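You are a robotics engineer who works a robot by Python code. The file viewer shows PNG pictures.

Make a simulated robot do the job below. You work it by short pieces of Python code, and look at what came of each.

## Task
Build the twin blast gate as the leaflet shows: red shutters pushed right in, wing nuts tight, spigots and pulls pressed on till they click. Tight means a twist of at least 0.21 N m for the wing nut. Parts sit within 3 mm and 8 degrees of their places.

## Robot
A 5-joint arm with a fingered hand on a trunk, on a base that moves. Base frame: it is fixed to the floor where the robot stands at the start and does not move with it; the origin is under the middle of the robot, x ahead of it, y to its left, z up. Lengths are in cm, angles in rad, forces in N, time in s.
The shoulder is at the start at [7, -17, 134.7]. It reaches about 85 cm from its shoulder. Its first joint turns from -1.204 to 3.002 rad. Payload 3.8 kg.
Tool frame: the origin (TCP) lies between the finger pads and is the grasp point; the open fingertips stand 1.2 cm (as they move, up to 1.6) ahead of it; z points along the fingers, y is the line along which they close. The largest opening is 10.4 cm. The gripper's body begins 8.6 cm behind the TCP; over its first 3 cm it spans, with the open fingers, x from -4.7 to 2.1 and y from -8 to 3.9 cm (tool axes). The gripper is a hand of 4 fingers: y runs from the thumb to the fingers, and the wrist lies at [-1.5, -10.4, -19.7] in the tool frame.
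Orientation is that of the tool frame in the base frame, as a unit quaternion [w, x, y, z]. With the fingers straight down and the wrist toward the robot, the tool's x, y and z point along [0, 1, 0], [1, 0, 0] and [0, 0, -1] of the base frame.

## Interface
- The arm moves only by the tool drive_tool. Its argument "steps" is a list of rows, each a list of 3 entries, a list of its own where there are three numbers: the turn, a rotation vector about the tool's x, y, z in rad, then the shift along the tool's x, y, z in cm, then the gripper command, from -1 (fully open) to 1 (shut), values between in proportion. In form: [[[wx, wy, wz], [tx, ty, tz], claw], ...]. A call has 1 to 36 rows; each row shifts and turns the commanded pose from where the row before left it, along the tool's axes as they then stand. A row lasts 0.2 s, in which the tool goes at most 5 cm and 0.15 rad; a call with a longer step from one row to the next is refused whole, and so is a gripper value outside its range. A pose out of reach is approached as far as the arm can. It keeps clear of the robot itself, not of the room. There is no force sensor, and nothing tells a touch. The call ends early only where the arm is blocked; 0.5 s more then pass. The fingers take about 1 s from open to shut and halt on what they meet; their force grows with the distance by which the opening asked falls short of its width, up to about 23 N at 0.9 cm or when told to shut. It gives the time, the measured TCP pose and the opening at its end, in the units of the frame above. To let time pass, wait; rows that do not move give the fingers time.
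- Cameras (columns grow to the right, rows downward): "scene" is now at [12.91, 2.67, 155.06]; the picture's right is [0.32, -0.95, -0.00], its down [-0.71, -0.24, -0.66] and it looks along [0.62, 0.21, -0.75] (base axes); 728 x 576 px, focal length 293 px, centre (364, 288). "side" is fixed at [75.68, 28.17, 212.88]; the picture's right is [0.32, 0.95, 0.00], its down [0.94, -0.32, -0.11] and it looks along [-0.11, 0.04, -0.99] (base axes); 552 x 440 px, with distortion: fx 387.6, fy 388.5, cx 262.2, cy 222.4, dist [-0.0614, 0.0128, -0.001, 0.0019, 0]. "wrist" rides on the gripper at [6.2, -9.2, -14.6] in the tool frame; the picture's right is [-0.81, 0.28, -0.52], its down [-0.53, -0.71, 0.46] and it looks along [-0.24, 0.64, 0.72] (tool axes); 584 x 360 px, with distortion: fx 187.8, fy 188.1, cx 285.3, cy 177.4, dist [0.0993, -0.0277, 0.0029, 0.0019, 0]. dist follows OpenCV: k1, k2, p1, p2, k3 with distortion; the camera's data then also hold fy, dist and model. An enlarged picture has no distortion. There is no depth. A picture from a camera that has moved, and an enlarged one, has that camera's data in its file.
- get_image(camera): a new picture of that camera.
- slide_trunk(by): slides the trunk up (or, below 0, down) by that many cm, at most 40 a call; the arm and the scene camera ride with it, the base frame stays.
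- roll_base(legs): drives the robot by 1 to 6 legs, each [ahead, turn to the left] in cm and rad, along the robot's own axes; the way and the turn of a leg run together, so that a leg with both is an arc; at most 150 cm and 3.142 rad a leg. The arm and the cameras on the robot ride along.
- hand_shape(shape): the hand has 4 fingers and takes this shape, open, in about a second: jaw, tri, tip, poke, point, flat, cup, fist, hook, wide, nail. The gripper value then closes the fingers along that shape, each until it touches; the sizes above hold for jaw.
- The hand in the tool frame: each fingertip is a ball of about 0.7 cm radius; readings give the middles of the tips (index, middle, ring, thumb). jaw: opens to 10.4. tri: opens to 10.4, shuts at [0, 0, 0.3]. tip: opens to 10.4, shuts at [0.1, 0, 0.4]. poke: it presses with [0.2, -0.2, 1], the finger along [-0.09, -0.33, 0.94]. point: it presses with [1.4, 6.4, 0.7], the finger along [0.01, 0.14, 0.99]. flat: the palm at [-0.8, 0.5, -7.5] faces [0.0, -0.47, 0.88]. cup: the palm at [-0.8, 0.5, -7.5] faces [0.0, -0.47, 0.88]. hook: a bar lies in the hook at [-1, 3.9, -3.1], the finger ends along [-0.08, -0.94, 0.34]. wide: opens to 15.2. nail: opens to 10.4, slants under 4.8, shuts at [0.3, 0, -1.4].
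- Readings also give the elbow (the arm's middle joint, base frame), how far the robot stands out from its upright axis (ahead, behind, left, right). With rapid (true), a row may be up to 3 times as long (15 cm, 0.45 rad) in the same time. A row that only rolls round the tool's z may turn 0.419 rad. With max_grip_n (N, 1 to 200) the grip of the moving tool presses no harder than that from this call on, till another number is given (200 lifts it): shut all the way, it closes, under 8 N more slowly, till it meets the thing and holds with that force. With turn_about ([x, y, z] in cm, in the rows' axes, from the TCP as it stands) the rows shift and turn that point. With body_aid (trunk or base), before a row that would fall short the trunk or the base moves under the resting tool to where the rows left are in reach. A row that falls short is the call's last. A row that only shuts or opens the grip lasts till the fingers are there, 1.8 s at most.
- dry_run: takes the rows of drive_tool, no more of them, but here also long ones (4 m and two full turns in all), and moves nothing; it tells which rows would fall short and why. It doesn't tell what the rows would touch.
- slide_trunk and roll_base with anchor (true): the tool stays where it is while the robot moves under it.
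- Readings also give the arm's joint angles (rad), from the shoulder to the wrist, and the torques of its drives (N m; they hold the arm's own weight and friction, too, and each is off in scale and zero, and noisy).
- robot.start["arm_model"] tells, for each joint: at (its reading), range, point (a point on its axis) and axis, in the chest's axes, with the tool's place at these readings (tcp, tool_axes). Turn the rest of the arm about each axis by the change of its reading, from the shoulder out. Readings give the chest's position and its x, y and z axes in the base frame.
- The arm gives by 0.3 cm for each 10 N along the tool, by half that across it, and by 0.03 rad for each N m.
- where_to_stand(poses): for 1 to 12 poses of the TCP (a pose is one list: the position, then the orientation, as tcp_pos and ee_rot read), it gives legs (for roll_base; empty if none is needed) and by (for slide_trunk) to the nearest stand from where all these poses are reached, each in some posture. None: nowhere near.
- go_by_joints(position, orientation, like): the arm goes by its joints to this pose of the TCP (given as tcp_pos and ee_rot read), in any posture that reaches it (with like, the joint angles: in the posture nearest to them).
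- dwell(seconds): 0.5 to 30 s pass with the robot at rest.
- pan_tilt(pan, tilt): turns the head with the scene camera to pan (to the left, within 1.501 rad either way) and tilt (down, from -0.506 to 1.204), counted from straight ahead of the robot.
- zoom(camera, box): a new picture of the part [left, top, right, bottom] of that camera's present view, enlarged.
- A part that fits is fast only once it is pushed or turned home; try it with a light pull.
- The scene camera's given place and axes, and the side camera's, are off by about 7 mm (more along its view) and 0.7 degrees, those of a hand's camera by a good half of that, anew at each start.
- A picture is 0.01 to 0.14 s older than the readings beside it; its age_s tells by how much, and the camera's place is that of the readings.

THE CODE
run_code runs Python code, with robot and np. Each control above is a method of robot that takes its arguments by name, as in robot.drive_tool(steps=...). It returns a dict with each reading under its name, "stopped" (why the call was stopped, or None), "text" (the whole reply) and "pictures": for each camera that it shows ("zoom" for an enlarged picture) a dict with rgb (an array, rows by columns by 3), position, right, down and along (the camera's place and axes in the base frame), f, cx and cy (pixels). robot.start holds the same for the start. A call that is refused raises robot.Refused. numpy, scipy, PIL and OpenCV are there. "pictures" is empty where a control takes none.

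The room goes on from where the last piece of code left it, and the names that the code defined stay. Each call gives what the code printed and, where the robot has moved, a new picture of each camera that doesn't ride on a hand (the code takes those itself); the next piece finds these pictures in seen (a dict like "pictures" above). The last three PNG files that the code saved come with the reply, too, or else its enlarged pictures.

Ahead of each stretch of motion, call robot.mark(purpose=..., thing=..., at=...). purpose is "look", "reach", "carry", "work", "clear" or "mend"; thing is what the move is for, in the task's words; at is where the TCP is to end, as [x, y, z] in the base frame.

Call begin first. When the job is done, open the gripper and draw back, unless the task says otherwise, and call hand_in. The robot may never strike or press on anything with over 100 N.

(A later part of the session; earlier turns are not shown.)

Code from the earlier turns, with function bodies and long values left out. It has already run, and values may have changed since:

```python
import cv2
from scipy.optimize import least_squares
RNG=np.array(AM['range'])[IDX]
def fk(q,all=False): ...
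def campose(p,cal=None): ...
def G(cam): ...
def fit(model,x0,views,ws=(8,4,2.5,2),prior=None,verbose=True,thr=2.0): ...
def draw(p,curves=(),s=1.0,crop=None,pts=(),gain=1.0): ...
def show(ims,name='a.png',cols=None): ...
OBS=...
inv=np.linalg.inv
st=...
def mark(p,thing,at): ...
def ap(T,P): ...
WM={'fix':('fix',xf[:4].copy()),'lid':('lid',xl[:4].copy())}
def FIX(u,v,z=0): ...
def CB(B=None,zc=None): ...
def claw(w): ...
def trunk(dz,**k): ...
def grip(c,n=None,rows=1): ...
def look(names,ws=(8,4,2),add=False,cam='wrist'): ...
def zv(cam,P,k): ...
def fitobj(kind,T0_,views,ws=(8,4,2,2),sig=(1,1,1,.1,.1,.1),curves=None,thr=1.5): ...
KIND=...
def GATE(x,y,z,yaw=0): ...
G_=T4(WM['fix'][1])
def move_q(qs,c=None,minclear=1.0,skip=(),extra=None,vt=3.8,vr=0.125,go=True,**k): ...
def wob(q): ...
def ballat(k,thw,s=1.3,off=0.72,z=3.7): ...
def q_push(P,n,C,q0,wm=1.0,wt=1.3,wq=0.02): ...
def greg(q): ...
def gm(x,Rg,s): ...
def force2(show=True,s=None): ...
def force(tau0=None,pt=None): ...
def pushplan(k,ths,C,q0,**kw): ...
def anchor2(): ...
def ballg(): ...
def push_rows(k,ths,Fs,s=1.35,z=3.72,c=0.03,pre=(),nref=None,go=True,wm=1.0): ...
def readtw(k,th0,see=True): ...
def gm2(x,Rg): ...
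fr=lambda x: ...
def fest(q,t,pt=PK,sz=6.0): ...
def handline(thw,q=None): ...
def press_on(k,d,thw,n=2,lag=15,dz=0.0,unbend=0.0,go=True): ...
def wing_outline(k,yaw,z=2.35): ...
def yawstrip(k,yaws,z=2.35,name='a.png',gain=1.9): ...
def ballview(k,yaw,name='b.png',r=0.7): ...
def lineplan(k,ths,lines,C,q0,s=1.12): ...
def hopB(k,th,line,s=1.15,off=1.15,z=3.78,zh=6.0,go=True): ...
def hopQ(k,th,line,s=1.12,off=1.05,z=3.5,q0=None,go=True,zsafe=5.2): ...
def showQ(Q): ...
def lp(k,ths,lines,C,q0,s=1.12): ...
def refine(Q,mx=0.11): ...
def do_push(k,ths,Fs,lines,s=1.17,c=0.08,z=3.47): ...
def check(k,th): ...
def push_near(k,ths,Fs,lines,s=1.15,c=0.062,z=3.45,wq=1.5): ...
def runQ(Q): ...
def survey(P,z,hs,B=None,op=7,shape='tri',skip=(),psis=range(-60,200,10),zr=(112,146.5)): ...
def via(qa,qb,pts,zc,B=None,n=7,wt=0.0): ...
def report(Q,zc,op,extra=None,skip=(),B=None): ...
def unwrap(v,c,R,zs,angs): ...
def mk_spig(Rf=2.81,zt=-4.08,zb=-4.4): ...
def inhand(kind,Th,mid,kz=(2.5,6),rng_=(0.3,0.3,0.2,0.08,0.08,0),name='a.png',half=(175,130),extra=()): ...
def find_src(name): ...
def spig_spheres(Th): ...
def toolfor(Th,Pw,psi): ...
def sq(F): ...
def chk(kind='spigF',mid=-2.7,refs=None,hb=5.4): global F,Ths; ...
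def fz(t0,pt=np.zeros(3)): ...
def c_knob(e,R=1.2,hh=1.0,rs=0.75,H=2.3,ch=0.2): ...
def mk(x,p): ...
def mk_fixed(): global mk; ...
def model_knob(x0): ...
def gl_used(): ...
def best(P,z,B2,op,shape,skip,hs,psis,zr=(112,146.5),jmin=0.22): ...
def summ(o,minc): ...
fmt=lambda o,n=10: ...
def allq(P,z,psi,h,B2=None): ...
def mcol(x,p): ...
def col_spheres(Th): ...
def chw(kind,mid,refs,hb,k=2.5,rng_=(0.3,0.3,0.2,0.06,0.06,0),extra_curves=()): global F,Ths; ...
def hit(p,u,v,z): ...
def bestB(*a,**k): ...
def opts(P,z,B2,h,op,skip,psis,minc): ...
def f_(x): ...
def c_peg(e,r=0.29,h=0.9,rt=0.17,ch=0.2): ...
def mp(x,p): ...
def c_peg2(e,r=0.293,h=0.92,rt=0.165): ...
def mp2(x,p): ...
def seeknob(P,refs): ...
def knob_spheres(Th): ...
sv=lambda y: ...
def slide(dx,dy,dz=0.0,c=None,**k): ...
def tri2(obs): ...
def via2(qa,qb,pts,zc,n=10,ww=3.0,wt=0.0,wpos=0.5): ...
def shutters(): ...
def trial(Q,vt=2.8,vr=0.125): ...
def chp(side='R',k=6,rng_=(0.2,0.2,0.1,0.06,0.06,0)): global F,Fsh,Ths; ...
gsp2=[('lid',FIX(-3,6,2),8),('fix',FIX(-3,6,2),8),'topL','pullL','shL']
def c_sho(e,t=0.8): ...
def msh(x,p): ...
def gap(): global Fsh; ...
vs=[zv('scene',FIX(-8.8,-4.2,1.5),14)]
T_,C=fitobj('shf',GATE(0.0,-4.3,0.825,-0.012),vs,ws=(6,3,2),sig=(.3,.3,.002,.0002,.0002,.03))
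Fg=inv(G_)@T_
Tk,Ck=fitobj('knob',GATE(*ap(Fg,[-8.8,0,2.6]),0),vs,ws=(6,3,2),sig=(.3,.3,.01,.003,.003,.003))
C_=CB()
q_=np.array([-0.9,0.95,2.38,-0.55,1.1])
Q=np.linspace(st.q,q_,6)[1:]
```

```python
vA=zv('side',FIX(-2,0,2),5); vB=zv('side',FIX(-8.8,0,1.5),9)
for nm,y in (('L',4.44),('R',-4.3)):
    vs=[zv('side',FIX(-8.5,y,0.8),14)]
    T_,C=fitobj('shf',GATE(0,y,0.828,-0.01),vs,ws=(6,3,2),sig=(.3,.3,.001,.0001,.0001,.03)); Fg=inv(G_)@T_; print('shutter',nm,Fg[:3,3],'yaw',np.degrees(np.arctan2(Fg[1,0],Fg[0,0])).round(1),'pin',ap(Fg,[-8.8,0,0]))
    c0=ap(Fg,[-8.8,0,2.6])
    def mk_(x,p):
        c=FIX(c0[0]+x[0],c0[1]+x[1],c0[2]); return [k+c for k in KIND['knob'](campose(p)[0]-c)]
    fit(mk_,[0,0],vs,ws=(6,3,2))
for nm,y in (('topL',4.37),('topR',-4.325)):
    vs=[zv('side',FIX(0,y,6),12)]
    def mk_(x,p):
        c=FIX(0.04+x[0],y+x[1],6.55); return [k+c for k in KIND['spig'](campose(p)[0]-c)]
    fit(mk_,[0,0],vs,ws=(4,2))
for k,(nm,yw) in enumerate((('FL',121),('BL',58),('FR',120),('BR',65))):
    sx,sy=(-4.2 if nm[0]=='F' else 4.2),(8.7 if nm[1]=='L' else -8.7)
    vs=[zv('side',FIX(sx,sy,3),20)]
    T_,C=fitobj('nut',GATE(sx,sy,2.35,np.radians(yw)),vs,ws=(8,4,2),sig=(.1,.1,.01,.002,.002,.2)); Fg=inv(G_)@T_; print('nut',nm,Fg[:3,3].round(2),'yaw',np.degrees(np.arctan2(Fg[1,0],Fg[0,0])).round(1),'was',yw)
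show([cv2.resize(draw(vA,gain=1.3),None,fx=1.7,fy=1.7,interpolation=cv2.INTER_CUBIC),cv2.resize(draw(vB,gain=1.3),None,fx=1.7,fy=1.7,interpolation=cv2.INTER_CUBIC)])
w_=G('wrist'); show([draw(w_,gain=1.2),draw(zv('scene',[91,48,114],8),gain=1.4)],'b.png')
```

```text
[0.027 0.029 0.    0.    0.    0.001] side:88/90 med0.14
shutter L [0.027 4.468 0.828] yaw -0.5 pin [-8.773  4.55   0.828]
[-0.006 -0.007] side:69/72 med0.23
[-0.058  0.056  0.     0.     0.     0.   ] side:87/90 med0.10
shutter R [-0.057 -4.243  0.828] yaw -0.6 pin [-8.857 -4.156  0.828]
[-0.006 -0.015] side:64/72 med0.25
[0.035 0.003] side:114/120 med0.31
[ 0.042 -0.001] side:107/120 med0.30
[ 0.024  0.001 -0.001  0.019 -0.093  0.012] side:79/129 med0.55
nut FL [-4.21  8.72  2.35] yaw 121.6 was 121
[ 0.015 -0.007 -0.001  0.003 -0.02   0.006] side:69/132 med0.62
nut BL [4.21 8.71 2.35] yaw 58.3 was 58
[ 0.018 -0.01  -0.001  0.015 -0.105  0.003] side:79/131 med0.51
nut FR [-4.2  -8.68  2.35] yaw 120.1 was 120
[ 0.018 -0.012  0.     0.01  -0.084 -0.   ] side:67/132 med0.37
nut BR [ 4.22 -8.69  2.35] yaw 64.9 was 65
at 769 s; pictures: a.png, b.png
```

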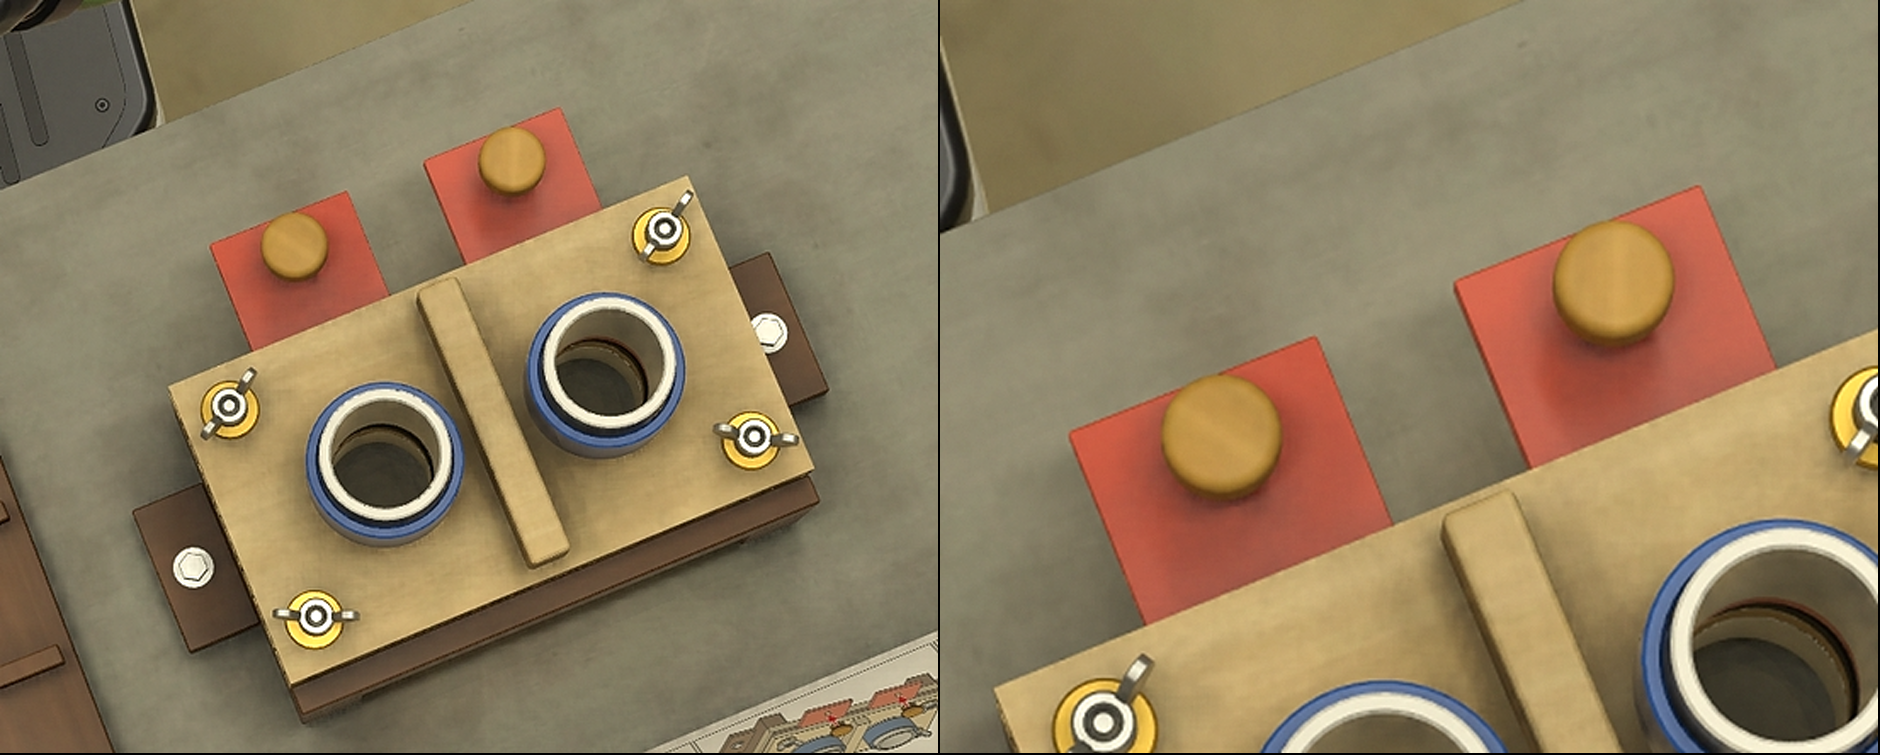

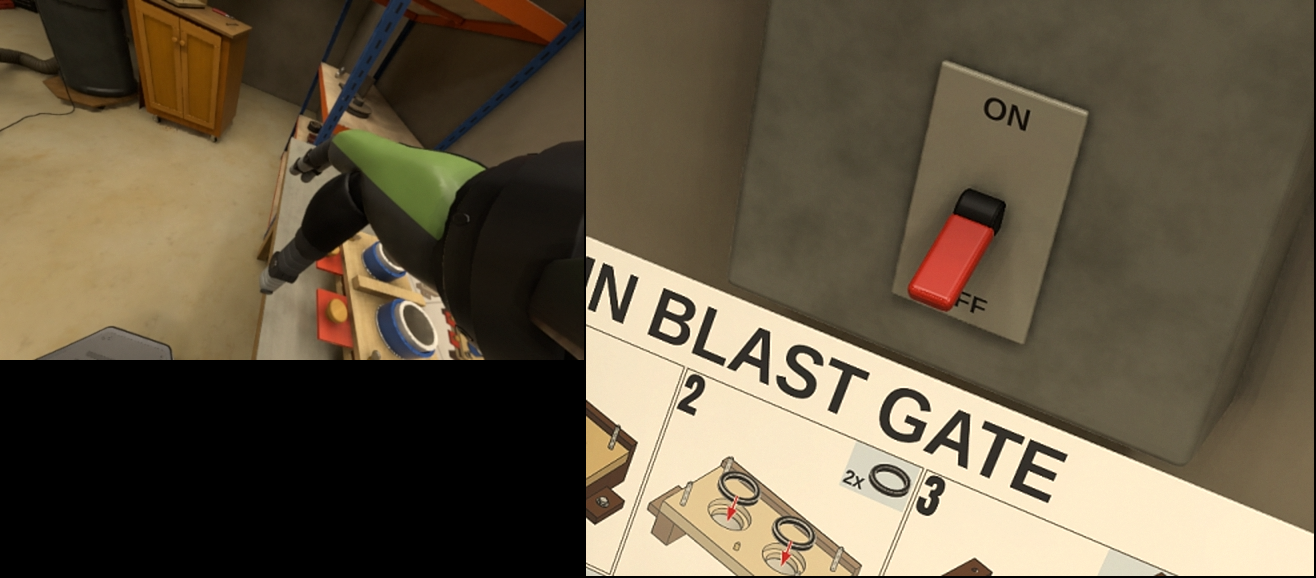

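Request:
hand_in()

```text
Handed in.
```

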